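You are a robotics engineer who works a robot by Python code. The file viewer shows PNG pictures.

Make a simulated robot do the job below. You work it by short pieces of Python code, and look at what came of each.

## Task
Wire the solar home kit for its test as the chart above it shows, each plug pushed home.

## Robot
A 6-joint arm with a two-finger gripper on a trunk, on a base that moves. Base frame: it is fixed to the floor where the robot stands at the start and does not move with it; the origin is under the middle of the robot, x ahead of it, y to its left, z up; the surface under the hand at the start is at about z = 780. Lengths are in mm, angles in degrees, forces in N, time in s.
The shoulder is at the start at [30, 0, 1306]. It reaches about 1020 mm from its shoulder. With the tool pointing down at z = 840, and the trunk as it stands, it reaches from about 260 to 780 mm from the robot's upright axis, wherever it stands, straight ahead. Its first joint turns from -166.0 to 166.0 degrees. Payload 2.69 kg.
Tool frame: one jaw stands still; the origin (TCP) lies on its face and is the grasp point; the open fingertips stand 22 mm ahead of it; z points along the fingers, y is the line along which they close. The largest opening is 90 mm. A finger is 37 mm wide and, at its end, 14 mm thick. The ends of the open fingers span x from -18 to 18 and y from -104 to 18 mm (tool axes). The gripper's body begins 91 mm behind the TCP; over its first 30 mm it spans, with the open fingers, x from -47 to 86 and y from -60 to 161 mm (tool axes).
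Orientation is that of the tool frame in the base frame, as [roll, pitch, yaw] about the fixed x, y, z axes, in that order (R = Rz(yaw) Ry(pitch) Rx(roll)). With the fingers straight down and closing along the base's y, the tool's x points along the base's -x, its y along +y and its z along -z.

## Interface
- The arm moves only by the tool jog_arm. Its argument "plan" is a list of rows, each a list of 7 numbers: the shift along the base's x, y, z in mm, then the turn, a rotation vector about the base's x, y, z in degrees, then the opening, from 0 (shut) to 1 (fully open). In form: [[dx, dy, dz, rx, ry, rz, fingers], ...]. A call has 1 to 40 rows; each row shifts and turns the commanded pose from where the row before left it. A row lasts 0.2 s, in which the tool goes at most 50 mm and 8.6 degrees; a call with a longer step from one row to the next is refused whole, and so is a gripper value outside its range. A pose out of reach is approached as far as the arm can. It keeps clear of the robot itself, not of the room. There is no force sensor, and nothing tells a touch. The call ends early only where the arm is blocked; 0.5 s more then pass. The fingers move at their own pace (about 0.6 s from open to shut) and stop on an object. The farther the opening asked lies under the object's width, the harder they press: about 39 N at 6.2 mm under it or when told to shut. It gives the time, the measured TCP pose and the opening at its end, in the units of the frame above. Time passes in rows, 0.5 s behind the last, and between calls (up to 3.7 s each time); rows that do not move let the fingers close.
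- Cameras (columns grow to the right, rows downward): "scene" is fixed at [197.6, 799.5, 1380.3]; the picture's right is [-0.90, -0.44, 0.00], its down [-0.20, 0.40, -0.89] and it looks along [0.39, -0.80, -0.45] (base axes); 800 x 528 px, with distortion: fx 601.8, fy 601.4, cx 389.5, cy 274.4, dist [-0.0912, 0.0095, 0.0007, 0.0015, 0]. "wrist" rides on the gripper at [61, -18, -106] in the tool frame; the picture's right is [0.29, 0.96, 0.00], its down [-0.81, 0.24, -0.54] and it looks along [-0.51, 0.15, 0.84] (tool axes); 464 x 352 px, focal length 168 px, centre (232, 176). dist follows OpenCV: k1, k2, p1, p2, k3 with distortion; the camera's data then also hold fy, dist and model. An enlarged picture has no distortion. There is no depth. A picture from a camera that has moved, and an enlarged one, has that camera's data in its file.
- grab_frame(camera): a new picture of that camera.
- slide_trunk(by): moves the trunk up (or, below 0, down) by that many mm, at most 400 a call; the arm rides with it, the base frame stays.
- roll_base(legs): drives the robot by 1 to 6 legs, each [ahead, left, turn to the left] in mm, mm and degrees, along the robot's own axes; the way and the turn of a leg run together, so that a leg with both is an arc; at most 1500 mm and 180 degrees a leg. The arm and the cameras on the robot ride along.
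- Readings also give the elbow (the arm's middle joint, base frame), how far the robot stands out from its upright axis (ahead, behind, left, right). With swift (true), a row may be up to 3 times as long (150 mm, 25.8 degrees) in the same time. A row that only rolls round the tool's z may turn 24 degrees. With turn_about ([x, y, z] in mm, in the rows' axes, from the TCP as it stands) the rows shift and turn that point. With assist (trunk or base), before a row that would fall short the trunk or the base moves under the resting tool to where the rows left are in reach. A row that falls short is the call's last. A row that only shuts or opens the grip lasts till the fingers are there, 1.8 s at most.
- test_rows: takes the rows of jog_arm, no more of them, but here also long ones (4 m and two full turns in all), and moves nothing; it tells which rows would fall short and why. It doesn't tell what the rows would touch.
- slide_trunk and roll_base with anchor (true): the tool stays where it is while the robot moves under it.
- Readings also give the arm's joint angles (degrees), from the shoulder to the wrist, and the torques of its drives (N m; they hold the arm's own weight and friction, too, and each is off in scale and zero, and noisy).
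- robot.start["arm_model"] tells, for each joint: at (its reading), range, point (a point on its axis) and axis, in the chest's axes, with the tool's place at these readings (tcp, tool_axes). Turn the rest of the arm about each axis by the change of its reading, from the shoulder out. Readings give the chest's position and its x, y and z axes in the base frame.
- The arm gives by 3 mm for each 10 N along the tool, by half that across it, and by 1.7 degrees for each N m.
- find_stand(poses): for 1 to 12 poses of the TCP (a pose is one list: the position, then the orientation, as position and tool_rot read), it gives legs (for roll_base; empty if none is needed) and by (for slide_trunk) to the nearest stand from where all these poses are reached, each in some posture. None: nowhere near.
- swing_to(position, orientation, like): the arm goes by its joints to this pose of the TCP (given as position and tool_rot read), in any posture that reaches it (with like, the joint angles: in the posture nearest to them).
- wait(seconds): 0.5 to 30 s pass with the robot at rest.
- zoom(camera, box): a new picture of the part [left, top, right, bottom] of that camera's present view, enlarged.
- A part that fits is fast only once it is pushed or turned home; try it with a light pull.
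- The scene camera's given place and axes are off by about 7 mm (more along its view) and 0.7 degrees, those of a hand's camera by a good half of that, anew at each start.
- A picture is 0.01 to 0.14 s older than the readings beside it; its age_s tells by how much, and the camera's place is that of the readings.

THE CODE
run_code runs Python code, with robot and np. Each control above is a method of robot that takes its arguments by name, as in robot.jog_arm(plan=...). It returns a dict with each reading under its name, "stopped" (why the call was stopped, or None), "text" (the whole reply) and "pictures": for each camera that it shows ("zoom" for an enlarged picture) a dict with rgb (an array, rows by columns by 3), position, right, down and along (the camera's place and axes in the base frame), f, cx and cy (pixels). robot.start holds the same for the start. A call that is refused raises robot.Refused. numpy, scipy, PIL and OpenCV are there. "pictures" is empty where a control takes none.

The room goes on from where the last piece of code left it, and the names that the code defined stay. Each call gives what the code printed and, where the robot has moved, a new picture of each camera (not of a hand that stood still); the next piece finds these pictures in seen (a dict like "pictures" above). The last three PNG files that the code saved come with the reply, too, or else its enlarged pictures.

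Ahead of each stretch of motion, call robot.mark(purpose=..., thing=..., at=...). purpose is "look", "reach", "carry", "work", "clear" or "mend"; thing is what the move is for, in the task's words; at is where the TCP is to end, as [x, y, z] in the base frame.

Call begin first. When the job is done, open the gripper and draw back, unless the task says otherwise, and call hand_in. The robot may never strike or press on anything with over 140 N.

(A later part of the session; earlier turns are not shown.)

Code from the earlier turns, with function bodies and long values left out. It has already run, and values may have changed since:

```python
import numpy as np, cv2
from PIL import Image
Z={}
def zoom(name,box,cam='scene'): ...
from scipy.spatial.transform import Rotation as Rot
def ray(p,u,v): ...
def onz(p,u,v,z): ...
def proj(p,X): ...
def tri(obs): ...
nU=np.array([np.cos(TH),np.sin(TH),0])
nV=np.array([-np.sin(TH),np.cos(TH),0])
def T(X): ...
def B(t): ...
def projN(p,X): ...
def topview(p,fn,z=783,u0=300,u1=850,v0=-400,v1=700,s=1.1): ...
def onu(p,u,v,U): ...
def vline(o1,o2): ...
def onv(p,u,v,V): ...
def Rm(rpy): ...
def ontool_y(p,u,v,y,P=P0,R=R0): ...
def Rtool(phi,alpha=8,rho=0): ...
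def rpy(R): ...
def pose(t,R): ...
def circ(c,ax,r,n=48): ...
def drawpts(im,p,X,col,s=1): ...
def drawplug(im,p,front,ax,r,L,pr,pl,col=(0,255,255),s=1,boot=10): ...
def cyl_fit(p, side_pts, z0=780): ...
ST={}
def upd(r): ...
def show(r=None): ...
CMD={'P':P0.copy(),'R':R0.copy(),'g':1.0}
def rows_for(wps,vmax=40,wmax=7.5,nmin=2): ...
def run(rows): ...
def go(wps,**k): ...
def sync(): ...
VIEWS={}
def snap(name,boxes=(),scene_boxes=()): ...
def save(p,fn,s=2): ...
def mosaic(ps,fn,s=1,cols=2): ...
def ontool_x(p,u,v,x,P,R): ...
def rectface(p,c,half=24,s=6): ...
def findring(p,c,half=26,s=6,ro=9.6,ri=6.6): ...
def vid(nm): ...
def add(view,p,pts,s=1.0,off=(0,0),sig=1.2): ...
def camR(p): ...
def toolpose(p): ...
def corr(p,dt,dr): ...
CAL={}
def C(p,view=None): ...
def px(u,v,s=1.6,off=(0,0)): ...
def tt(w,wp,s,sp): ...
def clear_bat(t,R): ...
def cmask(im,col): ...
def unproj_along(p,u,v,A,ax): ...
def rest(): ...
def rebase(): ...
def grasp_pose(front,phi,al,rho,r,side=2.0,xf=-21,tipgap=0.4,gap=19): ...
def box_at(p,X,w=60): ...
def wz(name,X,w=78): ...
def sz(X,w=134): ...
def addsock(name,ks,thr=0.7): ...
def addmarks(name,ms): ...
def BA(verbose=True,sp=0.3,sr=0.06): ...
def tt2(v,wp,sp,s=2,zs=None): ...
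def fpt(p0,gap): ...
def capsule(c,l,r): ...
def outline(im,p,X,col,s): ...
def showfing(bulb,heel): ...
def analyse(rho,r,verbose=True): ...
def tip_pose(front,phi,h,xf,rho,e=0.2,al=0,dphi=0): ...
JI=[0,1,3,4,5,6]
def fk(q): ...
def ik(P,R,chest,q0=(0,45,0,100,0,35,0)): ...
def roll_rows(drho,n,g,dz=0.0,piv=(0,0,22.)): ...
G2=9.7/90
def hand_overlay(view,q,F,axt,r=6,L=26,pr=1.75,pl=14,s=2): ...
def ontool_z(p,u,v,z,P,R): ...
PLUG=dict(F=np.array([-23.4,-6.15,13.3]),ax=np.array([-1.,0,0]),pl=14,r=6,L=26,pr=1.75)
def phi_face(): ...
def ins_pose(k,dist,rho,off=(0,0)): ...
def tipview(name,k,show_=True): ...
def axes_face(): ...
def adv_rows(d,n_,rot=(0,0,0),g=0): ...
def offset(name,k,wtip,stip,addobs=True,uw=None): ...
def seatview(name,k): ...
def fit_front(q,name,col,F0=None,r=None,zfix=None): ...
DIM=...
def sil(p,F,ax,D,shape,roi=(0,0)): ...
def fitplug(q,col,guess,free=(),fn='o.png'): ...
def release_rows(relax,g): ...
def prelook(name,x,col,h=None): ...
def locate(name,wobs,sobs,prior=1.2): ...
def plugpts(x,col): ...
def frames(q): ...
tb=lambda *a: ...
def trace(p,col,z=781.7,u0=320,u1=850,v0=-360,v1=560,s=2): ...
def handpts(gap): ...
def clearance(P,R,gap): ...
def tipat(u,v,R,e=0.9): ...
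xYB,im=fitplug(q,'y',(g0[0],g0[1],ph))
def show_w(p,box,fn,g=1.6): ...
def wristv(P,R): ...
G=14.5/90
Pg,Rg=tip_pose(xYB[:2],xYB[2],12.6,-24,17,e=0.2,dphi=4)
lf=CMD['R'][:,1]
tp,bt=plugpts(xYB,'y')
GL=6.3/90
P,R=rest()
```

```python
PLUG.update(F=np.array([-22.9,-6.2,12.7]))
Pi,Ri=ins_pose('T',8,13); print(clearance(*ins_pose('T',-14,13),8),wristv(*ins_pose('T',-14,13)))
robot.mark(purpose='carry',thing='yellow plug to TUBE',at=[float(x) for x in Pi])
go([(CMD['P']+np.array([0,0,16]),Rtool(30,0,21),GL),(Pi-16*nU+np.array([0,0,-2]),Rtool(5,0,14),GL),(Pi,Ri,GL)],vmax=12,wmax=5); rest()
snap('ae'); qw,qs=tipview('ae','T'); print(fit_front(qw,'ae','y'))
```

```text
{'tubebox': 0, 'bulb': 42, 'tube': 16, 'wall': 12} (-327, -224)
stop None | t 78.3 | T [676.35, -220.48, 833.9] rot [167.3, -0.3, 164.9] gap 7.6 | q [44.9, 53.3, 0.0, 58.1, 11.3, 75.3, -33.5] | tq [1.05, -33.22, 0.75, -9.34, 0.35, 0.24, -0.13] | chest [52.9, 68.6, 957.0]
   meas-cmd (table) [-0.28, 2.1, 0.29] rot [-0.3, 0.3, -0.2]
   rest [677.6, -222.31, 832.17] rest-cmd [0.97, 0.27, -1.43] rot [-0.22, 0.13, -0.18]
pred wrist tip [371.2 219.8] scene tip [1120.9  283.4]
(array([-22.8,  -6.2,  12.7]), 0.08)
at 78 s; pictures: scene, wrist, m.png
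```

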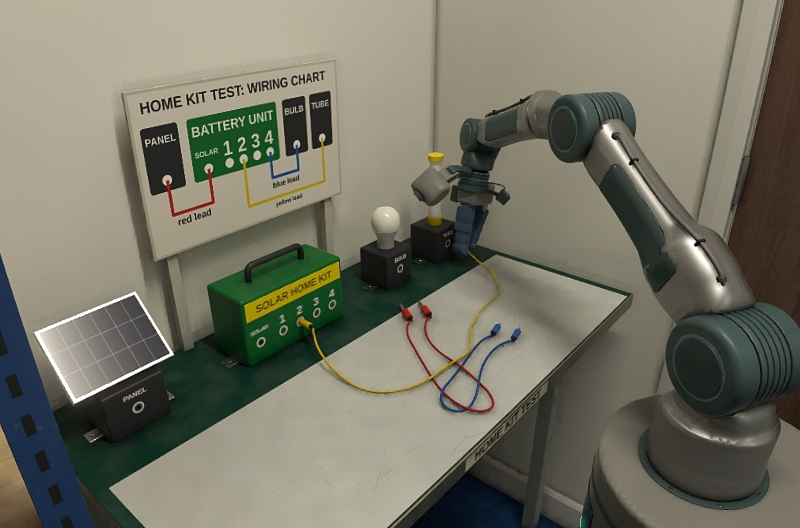

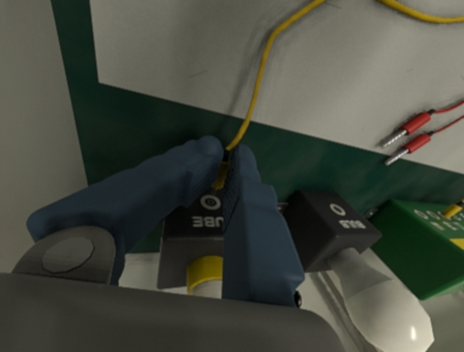

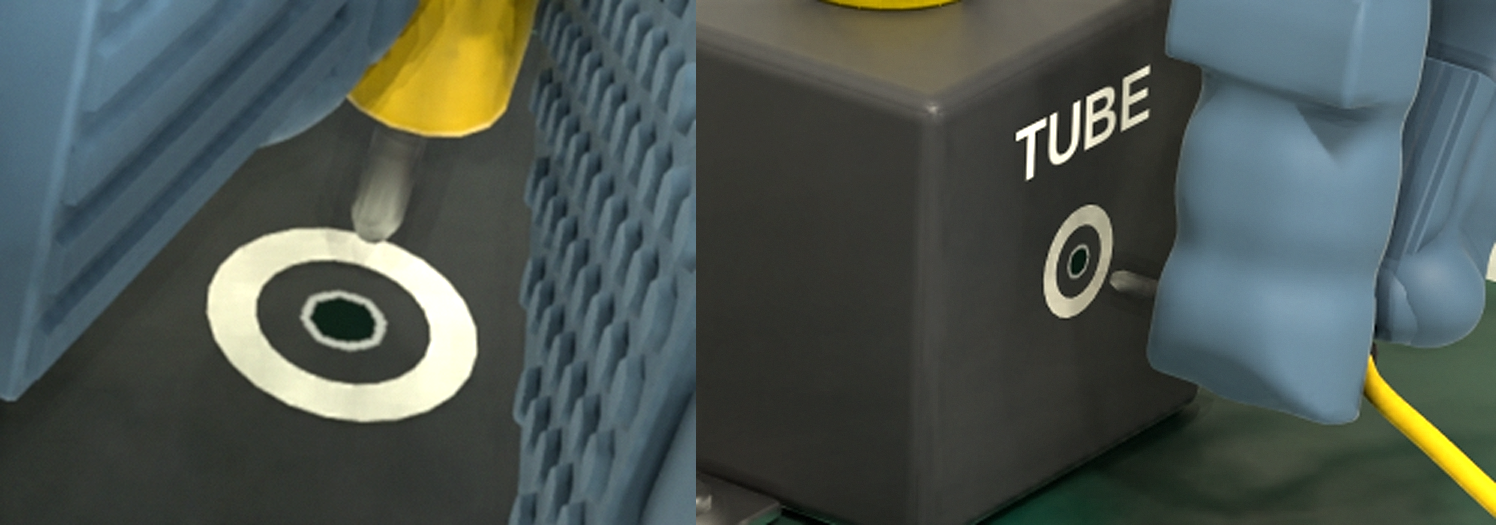

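```python
off=offset('ae','T',(376.5,220.5),(1121,281))
robot.mark(purpose='work',thing='push yellow plug into TUBE',at=[float(x) for x in CMD['P']+22*axes_face()[0]])
run(adv_rows((-off[0]-2.6,-off[1],-off[2]),3,g=GL)); rest()
snap('af'); qw,qs=tipview('af','T')
```

```text
ring [343.2, 319.8] 0.86 cam shift [0.52, 0.06, 0.51]
tip centre - socket, by model depth [-8.34, 0.52, -0.91]
tip centre - socket, triangulated [-8.8, 0.38, -0.77] [0.3 0.3] in tool [-34.64, -5.96, 12.53]
pin direction (yaw, pitch) [-0.2 -0.1]
stop None | t 79.3 | T [683.13, -221.93, 834.7] rot [167.2, -0.1, 165.0] gap 7.6 | q [44.7, 54.3, 0.0, 56.1, 11.3, 76.3, -33.1] | tq [0.27, -33.74, 1.09, -9.65, 0.14, 0.25, -0.09] | chest [53.0, 68.6, 957.0]
   meas-cmd (table) [0.3, 1.07, 0.32] rot [-0.2, 0.1, -0.1]
   rest [684.1, -222.55, 834.85] rest-cmd [1.27, 0.45, 0.47] rot [-0.14, 0.12, -0.09]
pred wrist tip [357.4 261.5] scene tip [1103.3  271.6]
at 79 s; pictures: scene, wrist, m.png
```

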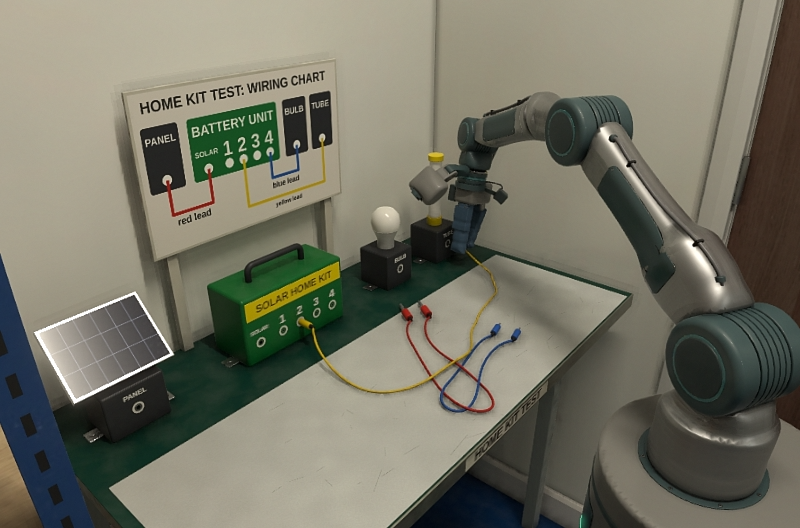

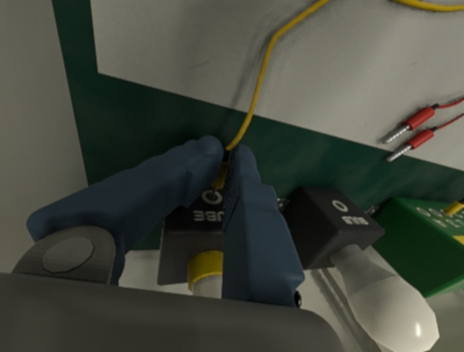

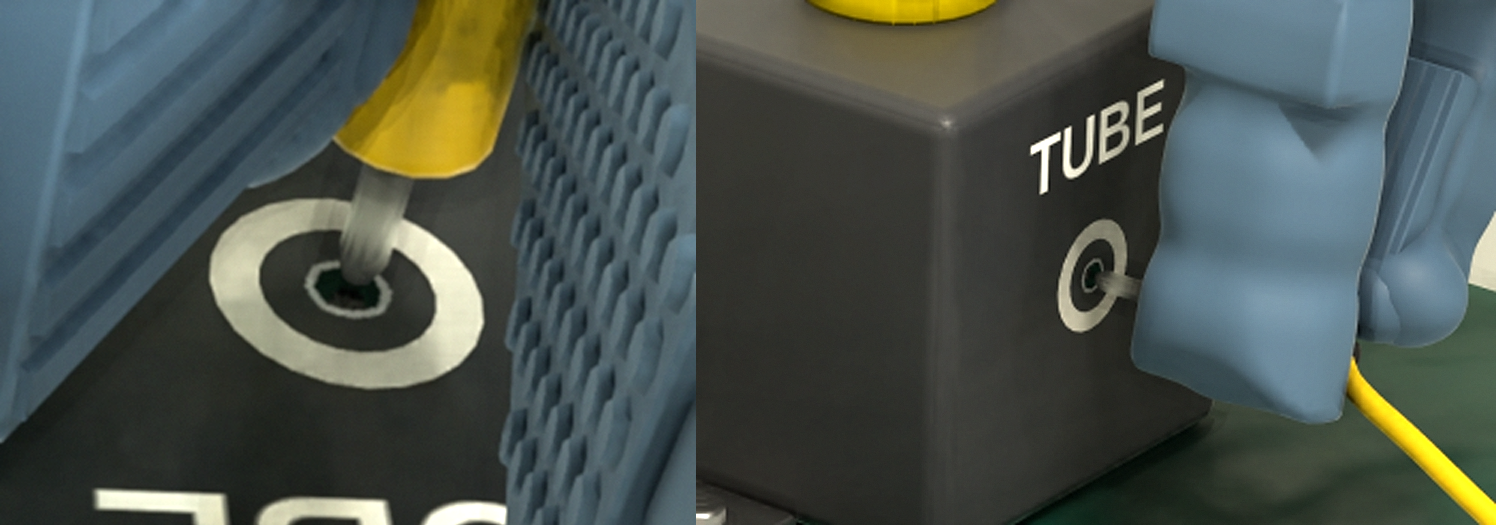

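```python
off=offset('af','T',(362.7,262.5),(1106,281))
togo=-off[0]-1.7+14
run(adv_rows((1.0,-off[1],-off[2]),1,g=GL)+adv_rows((7,0,0),2,g=GL)); 
ok=abs(ST['r']['joint torques'][5]-0.25)<1.2 and ST['gap']>7
print('togo',togo,ok)
if ok:
    run([[0,0,0,0,0,0,0]]+adv_rows((togo-8+5.5,0,0),5,g=0))
rest(); snap('ag'); seatview('ag','T'); print(fit_front(VIEWS['ag_w'],'ag','y'))
```

```text
ring [348.0, 288.1] 0.81 cam shift [-0.62, -0.1, -0.58]
tip centre - socket, by model depth [-2.95, 0.24, 0.68]
tip centre - socket, triangulated [-2.88, 0.32, 0.07] [0.3 0.3] in tool [-35.21, -5.9, 13.31]
pin direction (yaw, pitch) [-0.1 -0.1]
stop None | t 80.2 | T [689.15, -223.26, 833.4] rot [167.0, -0.3, 165.3] gap 7.6 | q [44.5, 55.9, 0.0, 53.1, 11.3, 77.9, -32.8] | tq [1.92, -32.33, 0.99, -11.04, 0.02, -0.84, -0.01] | chest [52.7, 69.0, 957.0]
   meas-cmd (table) [-1.67, 0.11, -0.91] rot [0.0, 0.3, 0.2]
togo 15.18 True
stop None | t 81.8 | T [701.77, -224.13, 834.7] rot [167.1, 0.1, 164.9] gap 0.2 | q [44.0, 58.0, 0.0, 48.6, 11.5, 79.7, -31.9] | tq [1.04, -33.15, 1.06, -12.12, 0.17, -1.67, 0.06] | chest [51.1, 69.9, 957.5]
   meas-cmd (table) [-1.74, -0.67, 0.39] rot [-0.1, -0.1, -0.2]
   rest [702.46, -223.44, 835.04] rest-cmd [-1.04, 0.02, 0.74] rot [0.04, -0.32, 0.02]
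model front - socket [3.92, -0.67, 1.56]
(array([-10.9,  -6.2,  12.7]), 0.0)
at 82 s; pictures: scene, wrist, m.png
```

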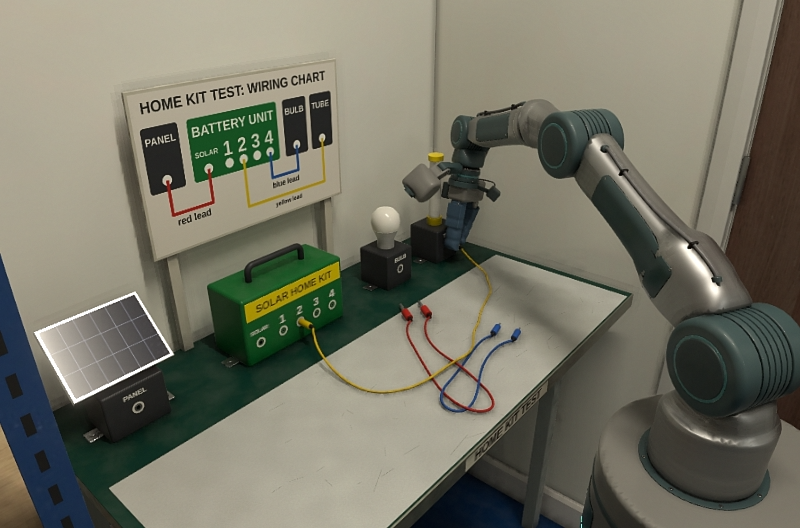

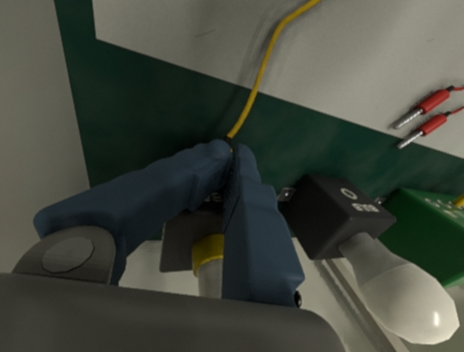

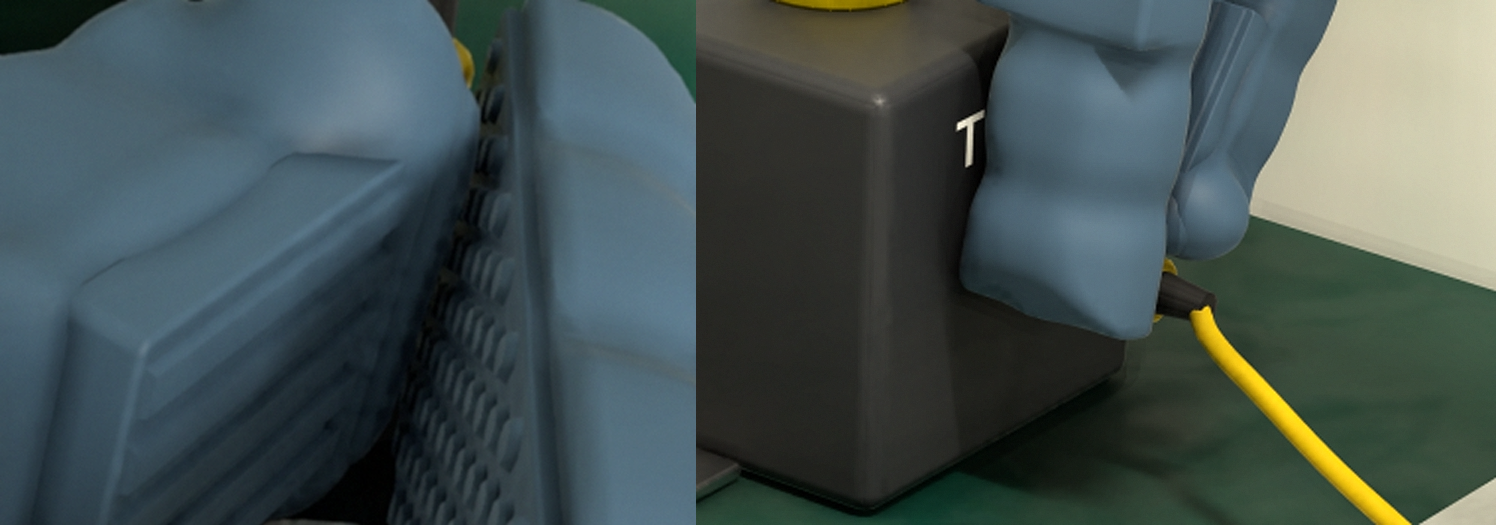

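```python
q=sz(B(CAL['X']['sT'])-35*axes_face()[0],44); Z['ag_b']=q; p=C(q); im=np.clip(q['rgb']*2.2,0,255).astype(np.uint8); S=B(CAL['X']['sT']); n,l=axes_face()
for out,col in ((0,(255,0,0)),(9,(0,255,255))): drawplug(im,p,S-out*n,n,6,26,1.7,14,col=col)
Image.fromarray(im).resize((1200,787),Image.BICUBIC).save('s0.png')
q=robot.zoom(camera='wrist',box=[200,120,270,173])['pictures']['zoom']; q['P']=0; VIEWS['ag_b']=q; p=C(q); im=cv2.resize(np.clip(q['rgb']*2.0,0,255).astype(np.uint8),None,fx=2,fy=2,interpolation=cv2.INTER_CUBIC)
for out,col in ((0,(255,0,0)),(9,(0,255,255))): drawplug(im,p,S-out*n,n,6,26,1.7,14,col=col,s=2)
Image.fromarray(im).save('m.png')
```

```text
at 82 s; pictures: s0.png, m.png
```

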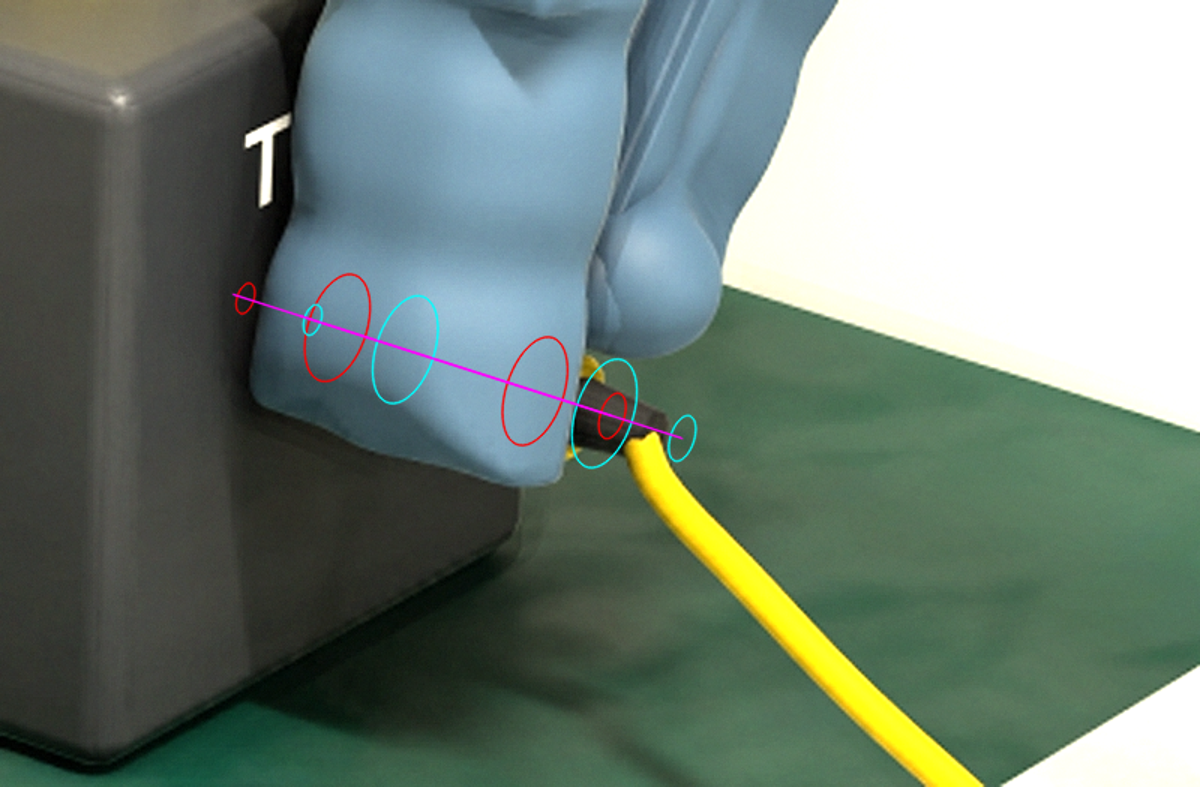

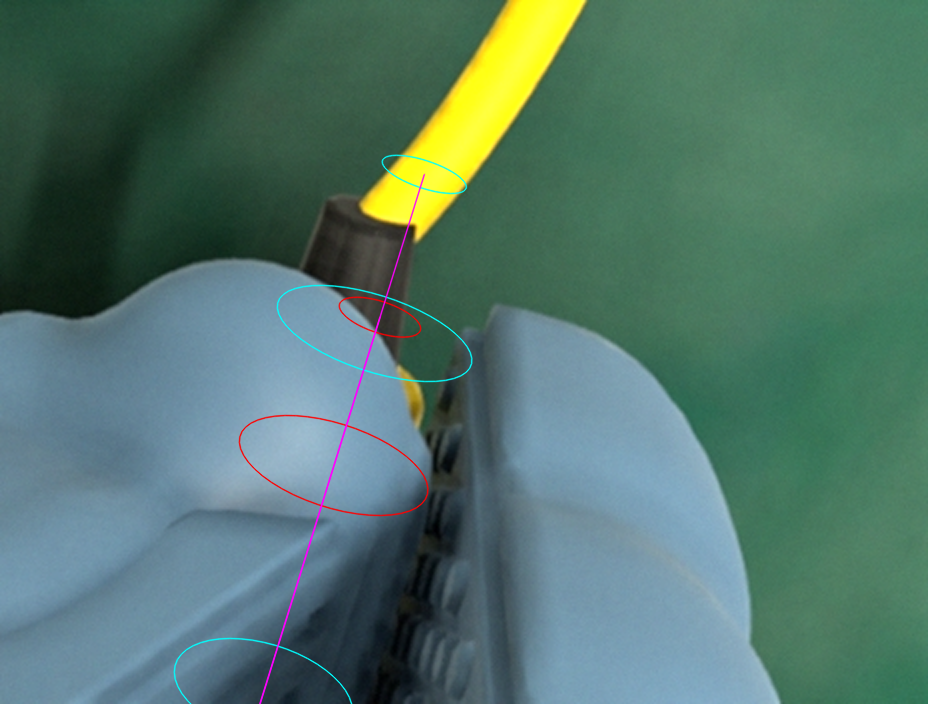

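```python
PLUG.update(F=np.array([-23.0,-7.5,3.3]))
Pi,Ri=ins_pose('T',-8.5,13); print(T(Pi),T(ST['Pr']),clearance(Pi,Ri,17))
robot.mark(purpose='mend',thing='yellow plug in TUBE, grip it deeper',at=[float(x) for x in Pi])
G4=17/90; R_=CMD['R']
d0=R_@np.array([3.0,0.8,-1.2])
rows=[[float(x) for x in d0]+[0,0,0,0],[0,0,0,0,0,0,G4]]; run(rows)
Pi=Pi+B(np.array([0.4,0,-0.4]))
Pm=Pi+Ri@np.array([0,0,-11.])
go([(Pm,Ri,G4),(Pi,Ri,G4)],vmax=6,nmin=4); rest()
snap('ah'); seatview('ah','T'); print(fit_front(VIEWS['ah_w'],'ah','y'))
im=hand_overlay('ah',VIEWS['ah_w'],PLUG['F'],PLUG['ax'],s=2); Image.fromarray(im).save('s0.png')
```

```text
[ 693.1 -219.3  824.7] [ 702.5 -223.4  835. ] {'tubebox': 6, 'bulb': 37, 'tube': 18, 'wall': 15}
stop None | t 82.6 | T [701.62, -223.14, 836.0] rot [167.0, 0.1, 164.9] gap 17.2 | q [44.1, 57.5, 0.0, 49.4, 11.6, 79.4, -32.2] | tq [2.56, -33.11, 0.82, -9.98, -0.36, 0.26, -0.04] | chest [54.1, 69.3, 958.9]
   meas-cmd (table) [1.11, -0.2, 0.34] rot [-0.0, -0.1, -0.2]
stop None | t 84.2 | T [693.53, -218.62, 823.6] rot [167.1, 0.1, 164.9] gap 17.2 | q [44.2, 56.3, 0.0, 53.5, 11.6, 76.6, -32.7] | tq [-0.26, -32.54, 1.3, -9.44, 0.24, 0.16, -0.05] | chest [53.9, 69.1, 958.9]
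   meas-cmd (table) [0.07, 0.69, -0.74] rot [-0.1, -0.1, -0.2]
   rest [694.77, -220.64, 823.76] rest-cmd [1.32, -1.33, -0.58] rot [-0.02, -0.18, -0.0]
model front - socket [-3.76, -1.32, -0.91]
(array([-21.5,  -7.5,   3.3]), 0.08)
at 84 s; pictures: scene, wrist, m.png, s0.png
```

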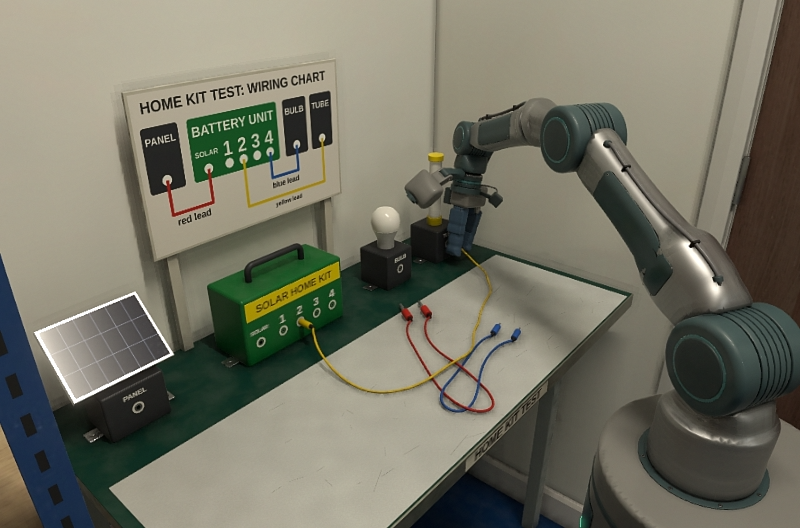

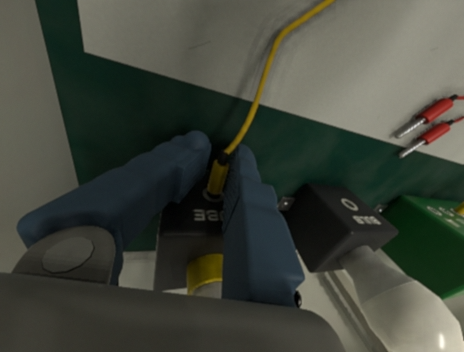

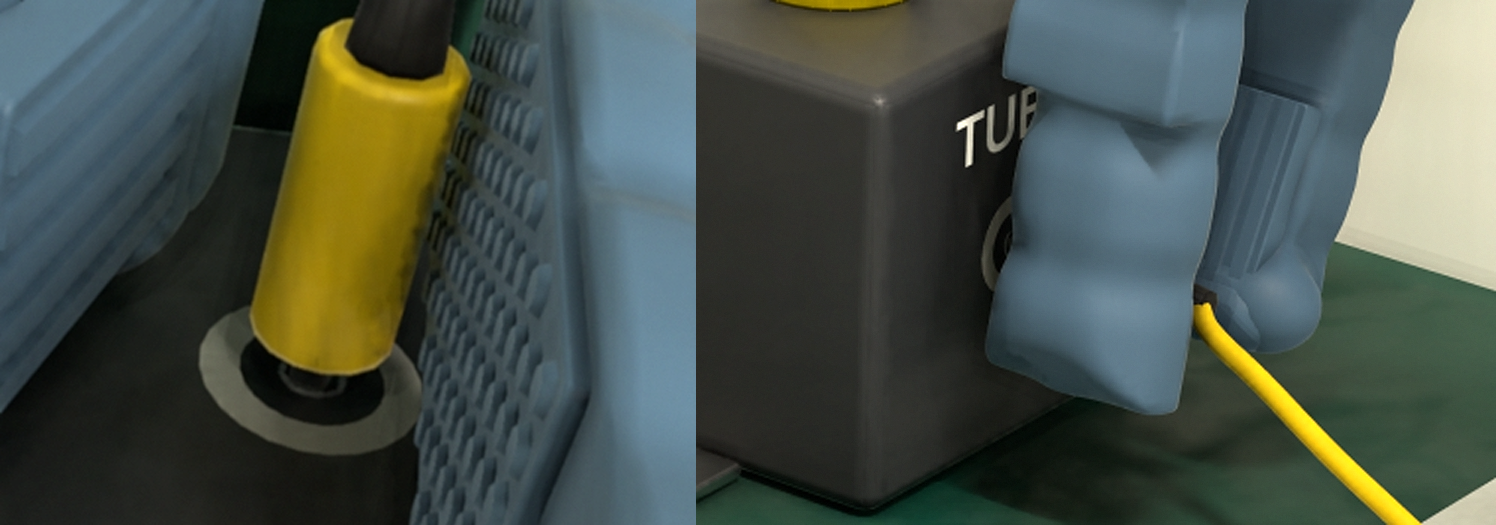

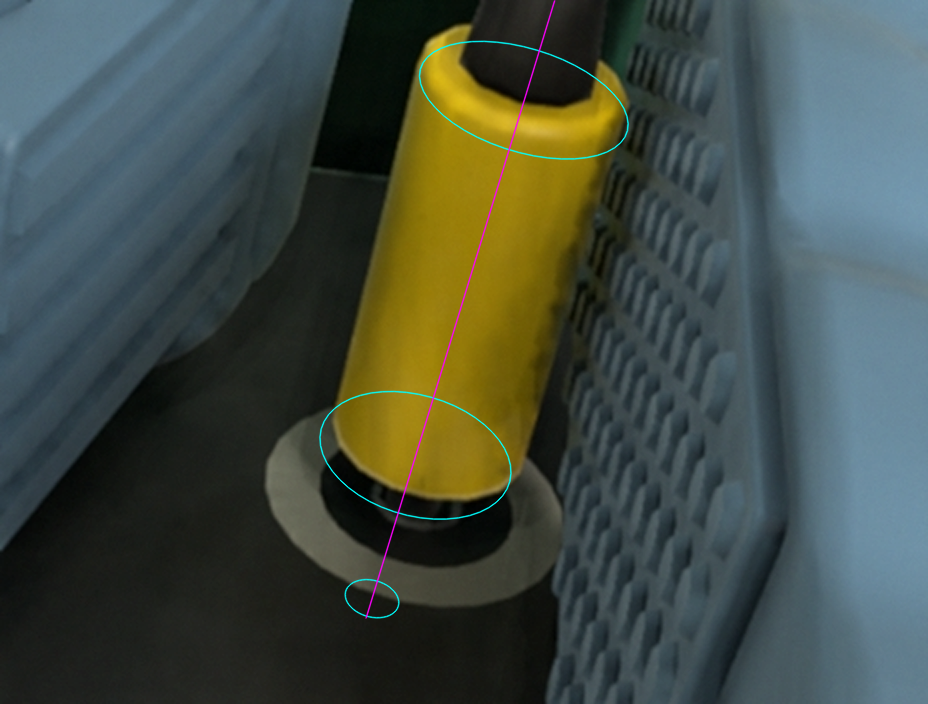

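```python
robot.mark(purpose='work',thing='push yellow plug into TUBE',at=[float(x) for x in CMD['P']+3.5*axes_face()[0]])
d0=CMD['R']@np.array([2.2,-1.0,0])
run([[float(x) for x in d0]+[0,0,0,G4],[0,0,0,0,0,0,G4],[0,0,0,0,0,0,0]])
if ST['gap']>9:
    run(adv_rows((11,0,0),5,g=0))
rest(); PLUG.update(F=np.array([-23.0,-6.2,3.3])); snap('ai'); seatview('ai','T'); print(fit_front(VIEWS['ai_w'],'ai','y'))
```

```text
stop None | t 86.3 | T [692.22, -221.54, 823.5] rot [167.1, -0.3, 164.8] gap 9.8 | q [44.2, 56.1, 0.0, 54.0, 11.5, 76.5, -32.5] | tq [-1.16, -35.54, 1.27, -10.46, 0.61, 0.75, -0.15] | chest [54.2, 68.1, 956.7]
   meas-cmd (table) [0.97, -1.27, -0.62] rot [-0.1, 0.3, -0.3]
stop None | t 87.6 | T [697.01, -220.09, 823.8] rot [166.9, -0.6, 165.0] gap 9.8 | q [44.0, 57.9, 0.0, 50.7, 11.4, 78.5, -32.0] | tq [-2.98, -35.48, 0.93, -15.4, 1.97, -3.26, -0.05] | chest [52.3, 69.4, 956.9]
   meas-cmd (table) [-5.24, 0.25, -0.32] rot [0.1, 0.6, -0.1]
   rest [698.81, -220.63, 823.43] rest-cmd [-3.43, -0.28, -0.68] rot [0.18, 0.44, -0.16]
model front - socket [0.22, -0.06, -1.21]
(array([-24.3,  -6.2,   3.3]), 0.05)
at 88 s; pictures: scene, wrist, m.png
```

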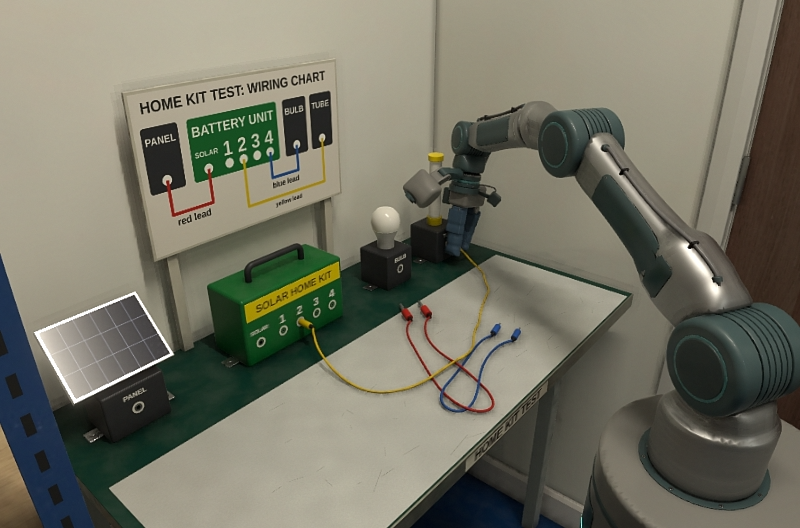

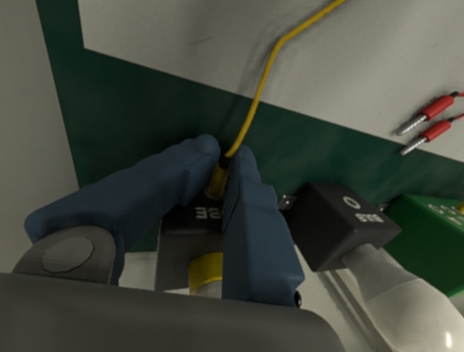

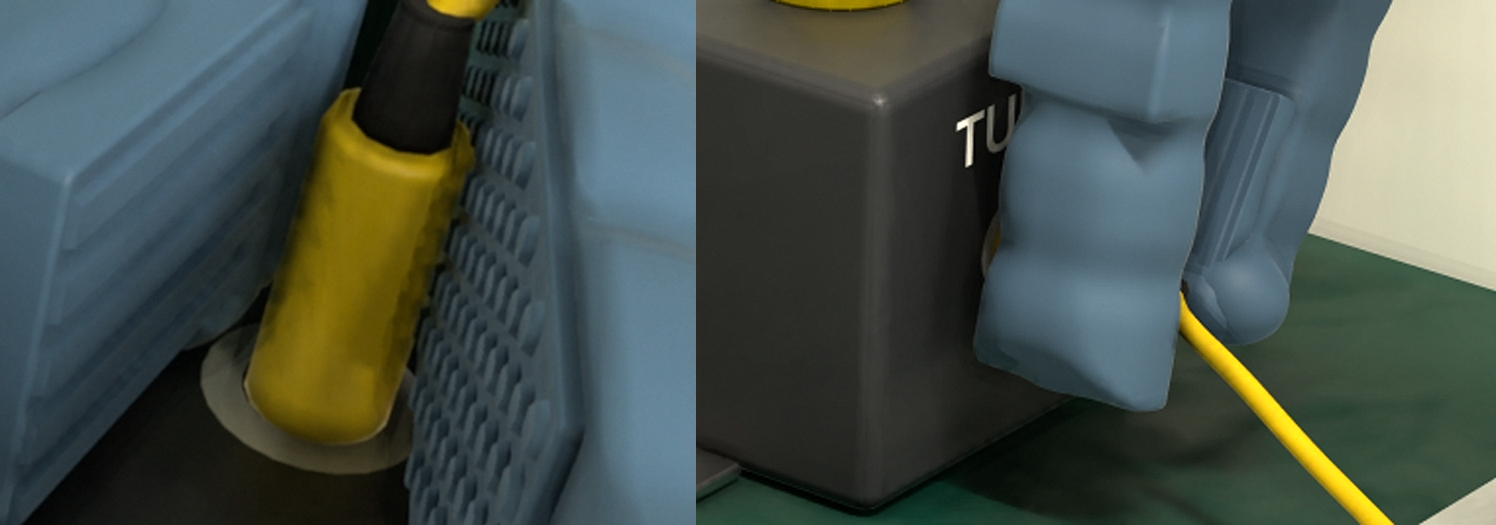

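```python
robot.mark(purpose='work',thing='light pull on yellow plug in TUBE',at=[float(x) for x in ST['Pr']])
run(adv_rows((-6.8,0,0),3)); rest()
snap('aj'); seatview('aj','T'); print(fit_front(VIEWS['aj_w'],'aj','y'))
S1=robot.grab_frame(camera='scene')['pictures']['scene']
topview(C(S1),'top.png',z=782,u0=320,u1=850,v0=-360,v1=560,s=1.4);
```

```text
stop None | t 88.4 | T [696.89, -220.02, 823.6] rot [167.2, -0.1, 164.8] gap 9.8 | q [44.1, 56.8, 0.0, 52.5, 11.6, 77.1, -32.4] | tq [1.23, -33.95, 0.9, -8.97, 0.24, 1.54, -0.07] | chest [54.1, 68.2, 957.1]
   meas-cmd (table) [1.44, 0.28, -0.52] rot [-0.2, 0.1, -0.3]
   rest [696.86, -219.73, 824.27] rest-cmd [1.41, 0.57, 0.15] rot [0.01, 0.01, -0.15]
model front - socket [-1.7, 0.81, -0.19]
(array([-24.3,  -6.2,   3.3]), 0.06)
at 88 s; pictures: scene, wrist, m.png, top.png
```

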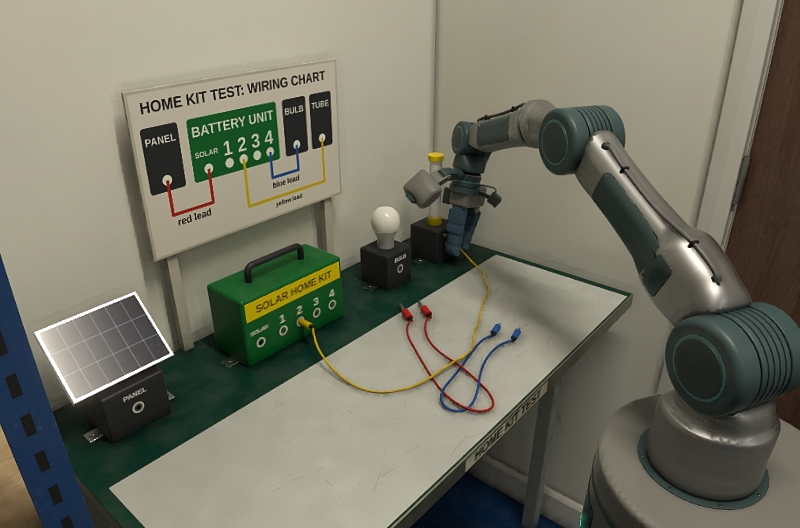

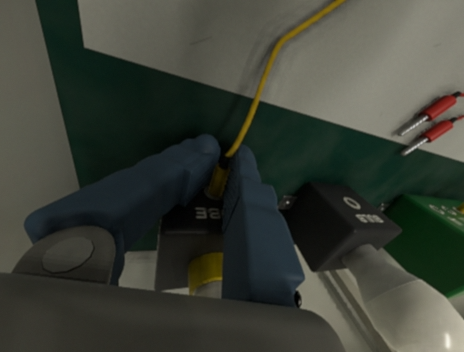

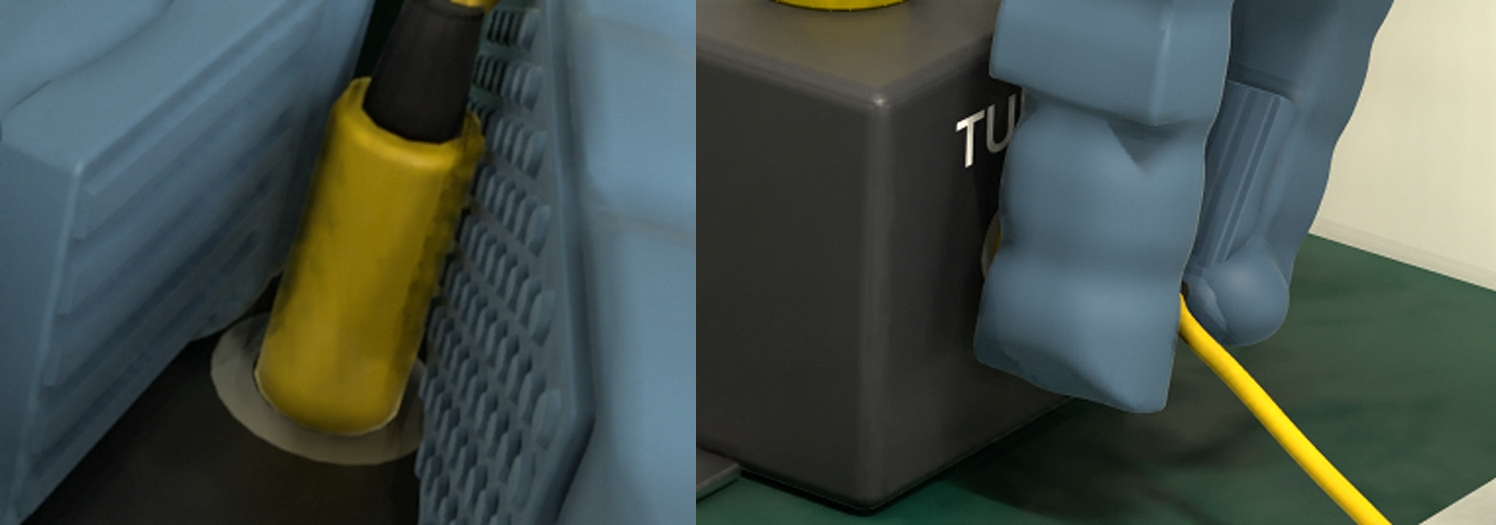

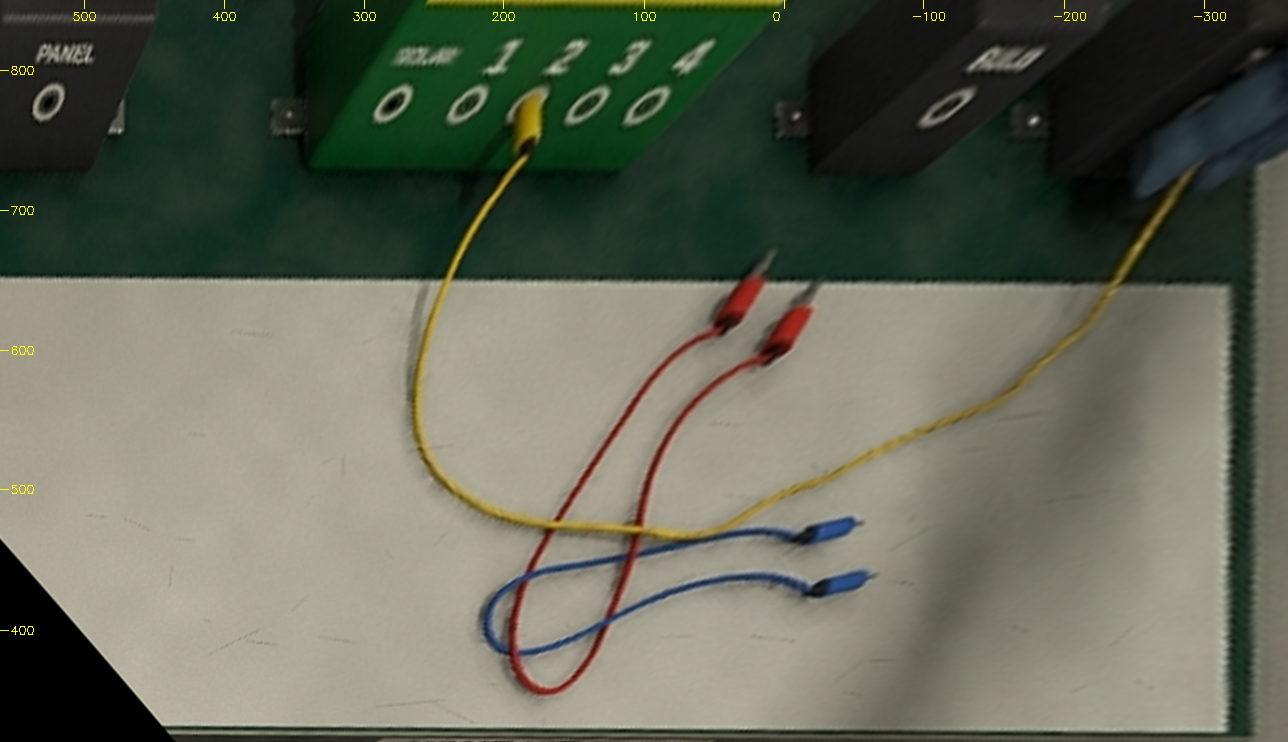

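```python
def path_clear(rows,gap=None):
    P=CMD['P'].copy(); R=CMD['R'].copy(); best={}
    for i,w in enumerate(rows):
        P=P+np.array(w[:3]); R=Rot.from_rotvec(np.radians(w[3:6])).as_matrix()@R
        for k,v in clearance(P,R,w[6]*90).items():
            if v<best.get(k,(99,))[0]: best[k]=(v,i)
    return best
q=sz(tb(622,25,787),60); p=C(q)
xRA,im=fitplug(q,'r',(637.2,33.3,-32)); xRB,im2=fitplug(q,'r',(616,-1,-32)); mosaic([im,im2],'o.png',0.9)
G=19/90
robot.mark(purpose='clear',thing='yellow plug in TUBE',at=[float(x) for x in CMD['P']+CMD['R']@np.array([9,3,-38])])
rows=adv_rows((1.3,0,0),1,g=0)+[[0,0,0,0,0,0,G]]
for d in ((0.5,1.5,-4),(2.5,1.5,-15),(8,0,-19)): rows.append([float(x) for x in CMD['R']@np.array(d)]+[0,0,0,G])
run(rows)
Pg,Rg=tip_pose(xRA[:2],xRA[2],14,-23.5,13,e=0.2)
robot.mark(purpose='reach',thing='red lead, plug for SOLAR',at=[float(x) for x in Pg])
rows=rows_for([(tb(635,-160,875),Rtool(-5,0,13),G),(Pg+tb(-8,-35,50),Rtool(-26,0,13),G),(Pg+np.array([0,0,15]),Rg,G)],vmax=34,wmax=7.5)
pc=path_clear(rows); print(pc,clearance(Pg,Rg,19))
if min(v[0] for v in pc.values())>=8:
    run(rows); rest(); snap('ak'); prelook('ak',xRA,'r')
    q=sz(B(CAL['X']['sT'])-15*nU,44); im=np.clip(q['rgb']*1.8,0,255).astype(np.uint8); n,l=axes_face(); drawplug(im,C(q),B(CAL['X']['sT']),n,6,26,1.7,14); Image.fromarray(im).save('s0.png')
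```

```text
plug [637.4, 33.1, -32.08]
plug [616.9, -0.56, -32.15]
stop None | t 90.0 | T [686.21, -225.88, 862.0] rot [167.1, -0.2, 164.8] gap 18.9 | q [44.9, 54.0, 0.0, 52.2, 11.4, 80.4, -32.4] | tq [0.58, -33.56, 0.59, -10.24, 0.1, 0.27, -0.09] | chest [53.4, 68.3, 956.2]
   meas-cmd (table) [0.5, -0.03, 0.18] rot [-0.1, 0.2, -0.3]
{'tubebox': (22, 0), 'tube': (35, 0), 'wall': (16, 0), 'bat': (38, 11)} {'bat': 25}
stop None | t 93.1 | T [622.47, 53.35, 814.8] rot [167.4, -0.1, 133.1] gap 18.9 | q [22.8, 31.0, 0.0, 103.5, 17.6, 41.6, 11.1] | tq [1.14, -24.38, 1.18, -8.32, 0.18, -0.11, -0.07] | chest [53.1, 70.9, 957.5]
   meas-cmd (table) [0.17, 0.1, -1.43] rot [-0.28, 0.3, -0.32]
   rest [622.48, 52.75, 817.36] rest-cmd [0.18, -0.5, 1.14] rot [-0.29, 0.15, -0.25]
at 93 s; pictures: scene, wrist, o.png, m.png, s0.png
```

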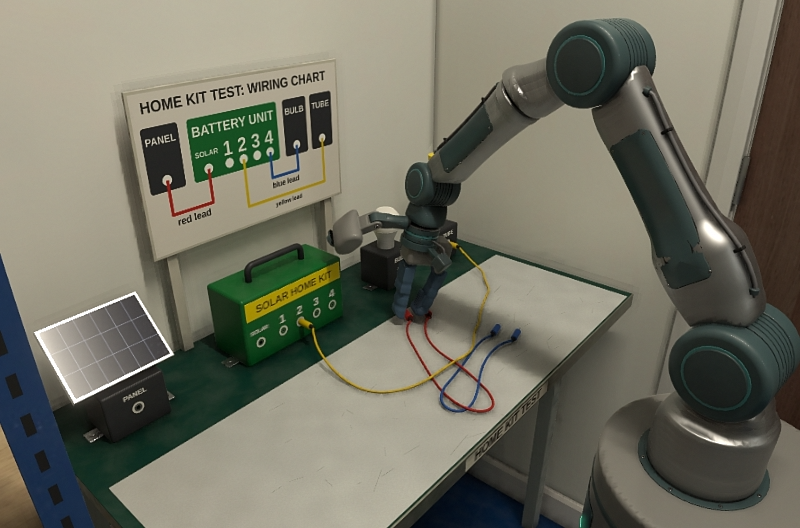

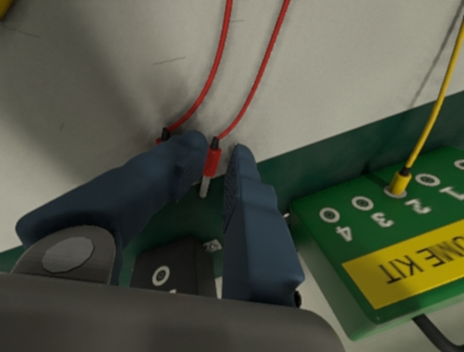

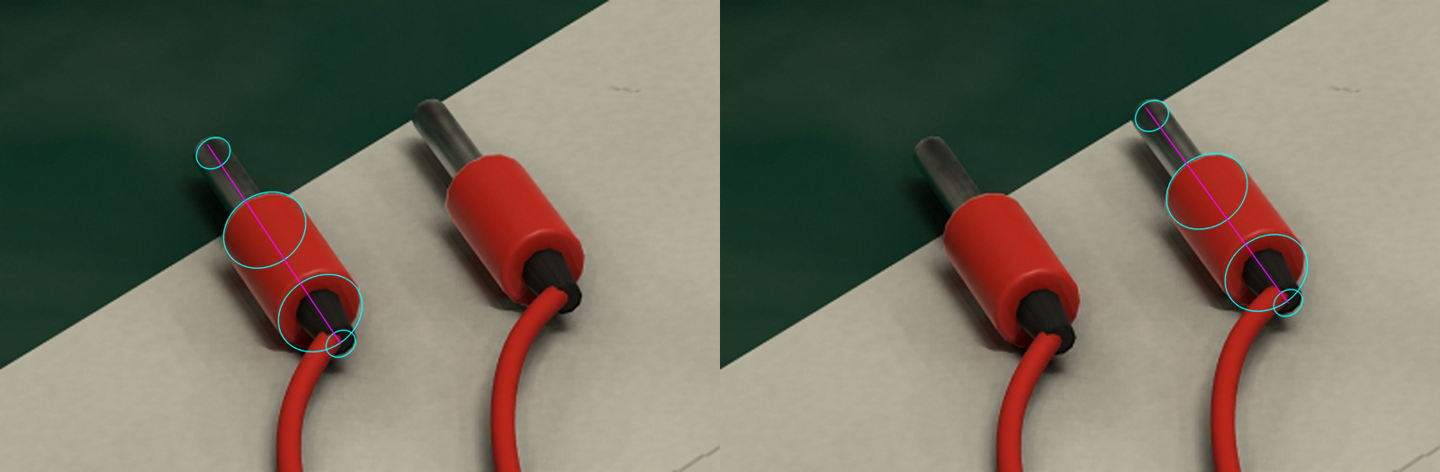

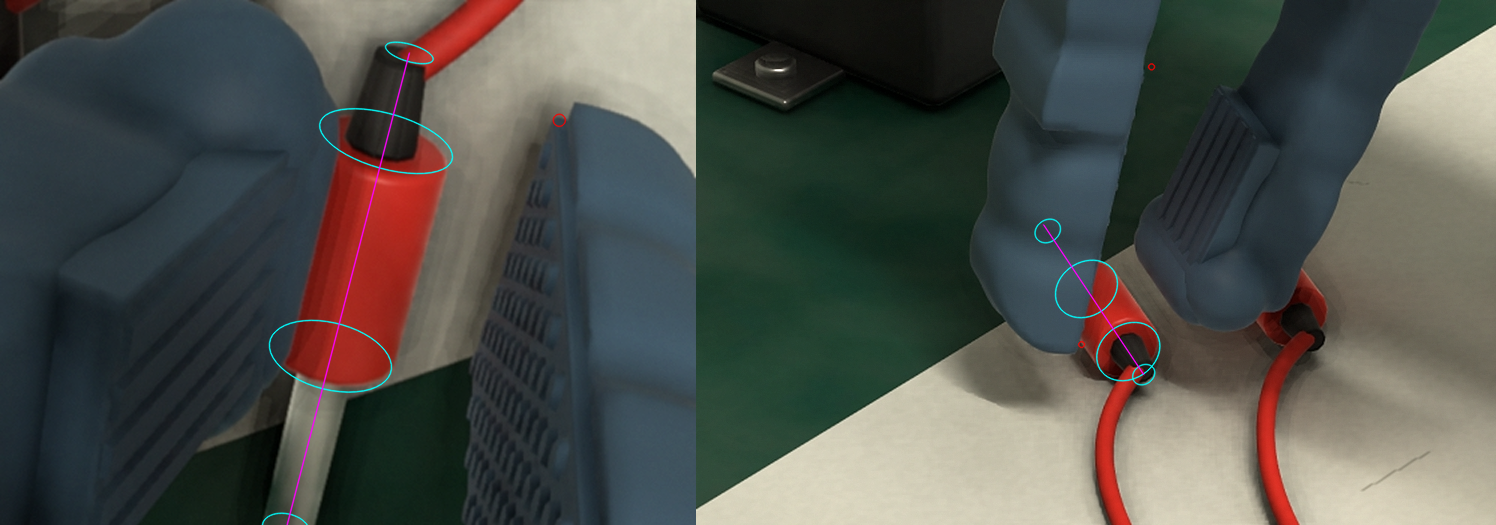

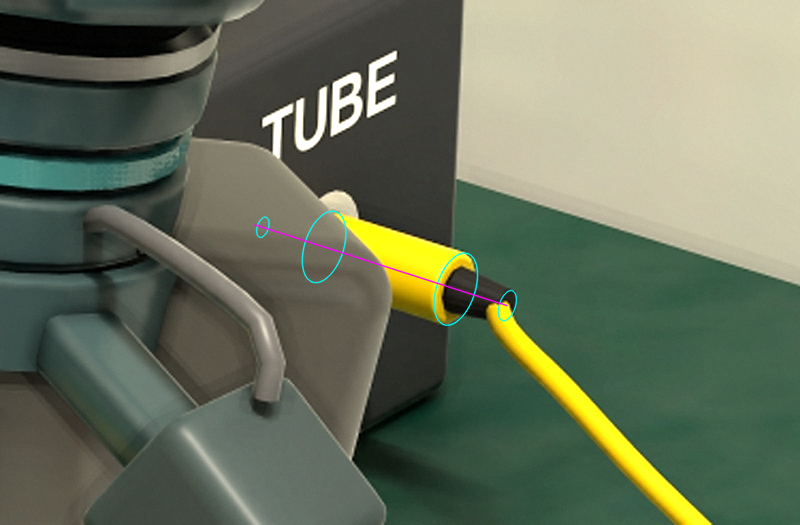

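```python
DIM['r'].update(r=7.05)
addsock('ak','34')
CMD['P']=(ST['P']+ST['Pr'])/2+0.3*Rg[:,1]; CMD['R']=ST['Rr'].copy()
go([(Pg+np.array([0,0,7]),Rg,G),(Pg+np.array([0,0,-0.6]),Rg,G)],vmax=6,nmin=3); P,R=rest()
snap('al'); prelook('al',xRA,'r')
```

```text
sock 3 [0.0, 0.39, 0.75] 0.91
  sock 4 [0.0, 0.1, 0.8] 0.91
stop None | t 94.3 | T [621.82, 53.08, 801.5] rot [167.0, 0.0, 133.0] gap 18.9 | q [23.2, 32.2, 0.0, 104.3, 19.0, 39.6, 9.2] | tq [1.04, -24.63, 0.68, -7.62, 0.12, -0.03, -0.03] | chest [53.1, 70.8, 957.5]
   meas-cmd (table) [-0.48, -0.17, 0.87] rot [0.0, -0.0, -0.42]
   rest [622.79, 52.68, 801.51] rest-cmd [0.49, -0.57, 0.89] rot [0.12, -0.03, -0.2]
at 94 s; pictures: scene, wrist, m.png
```

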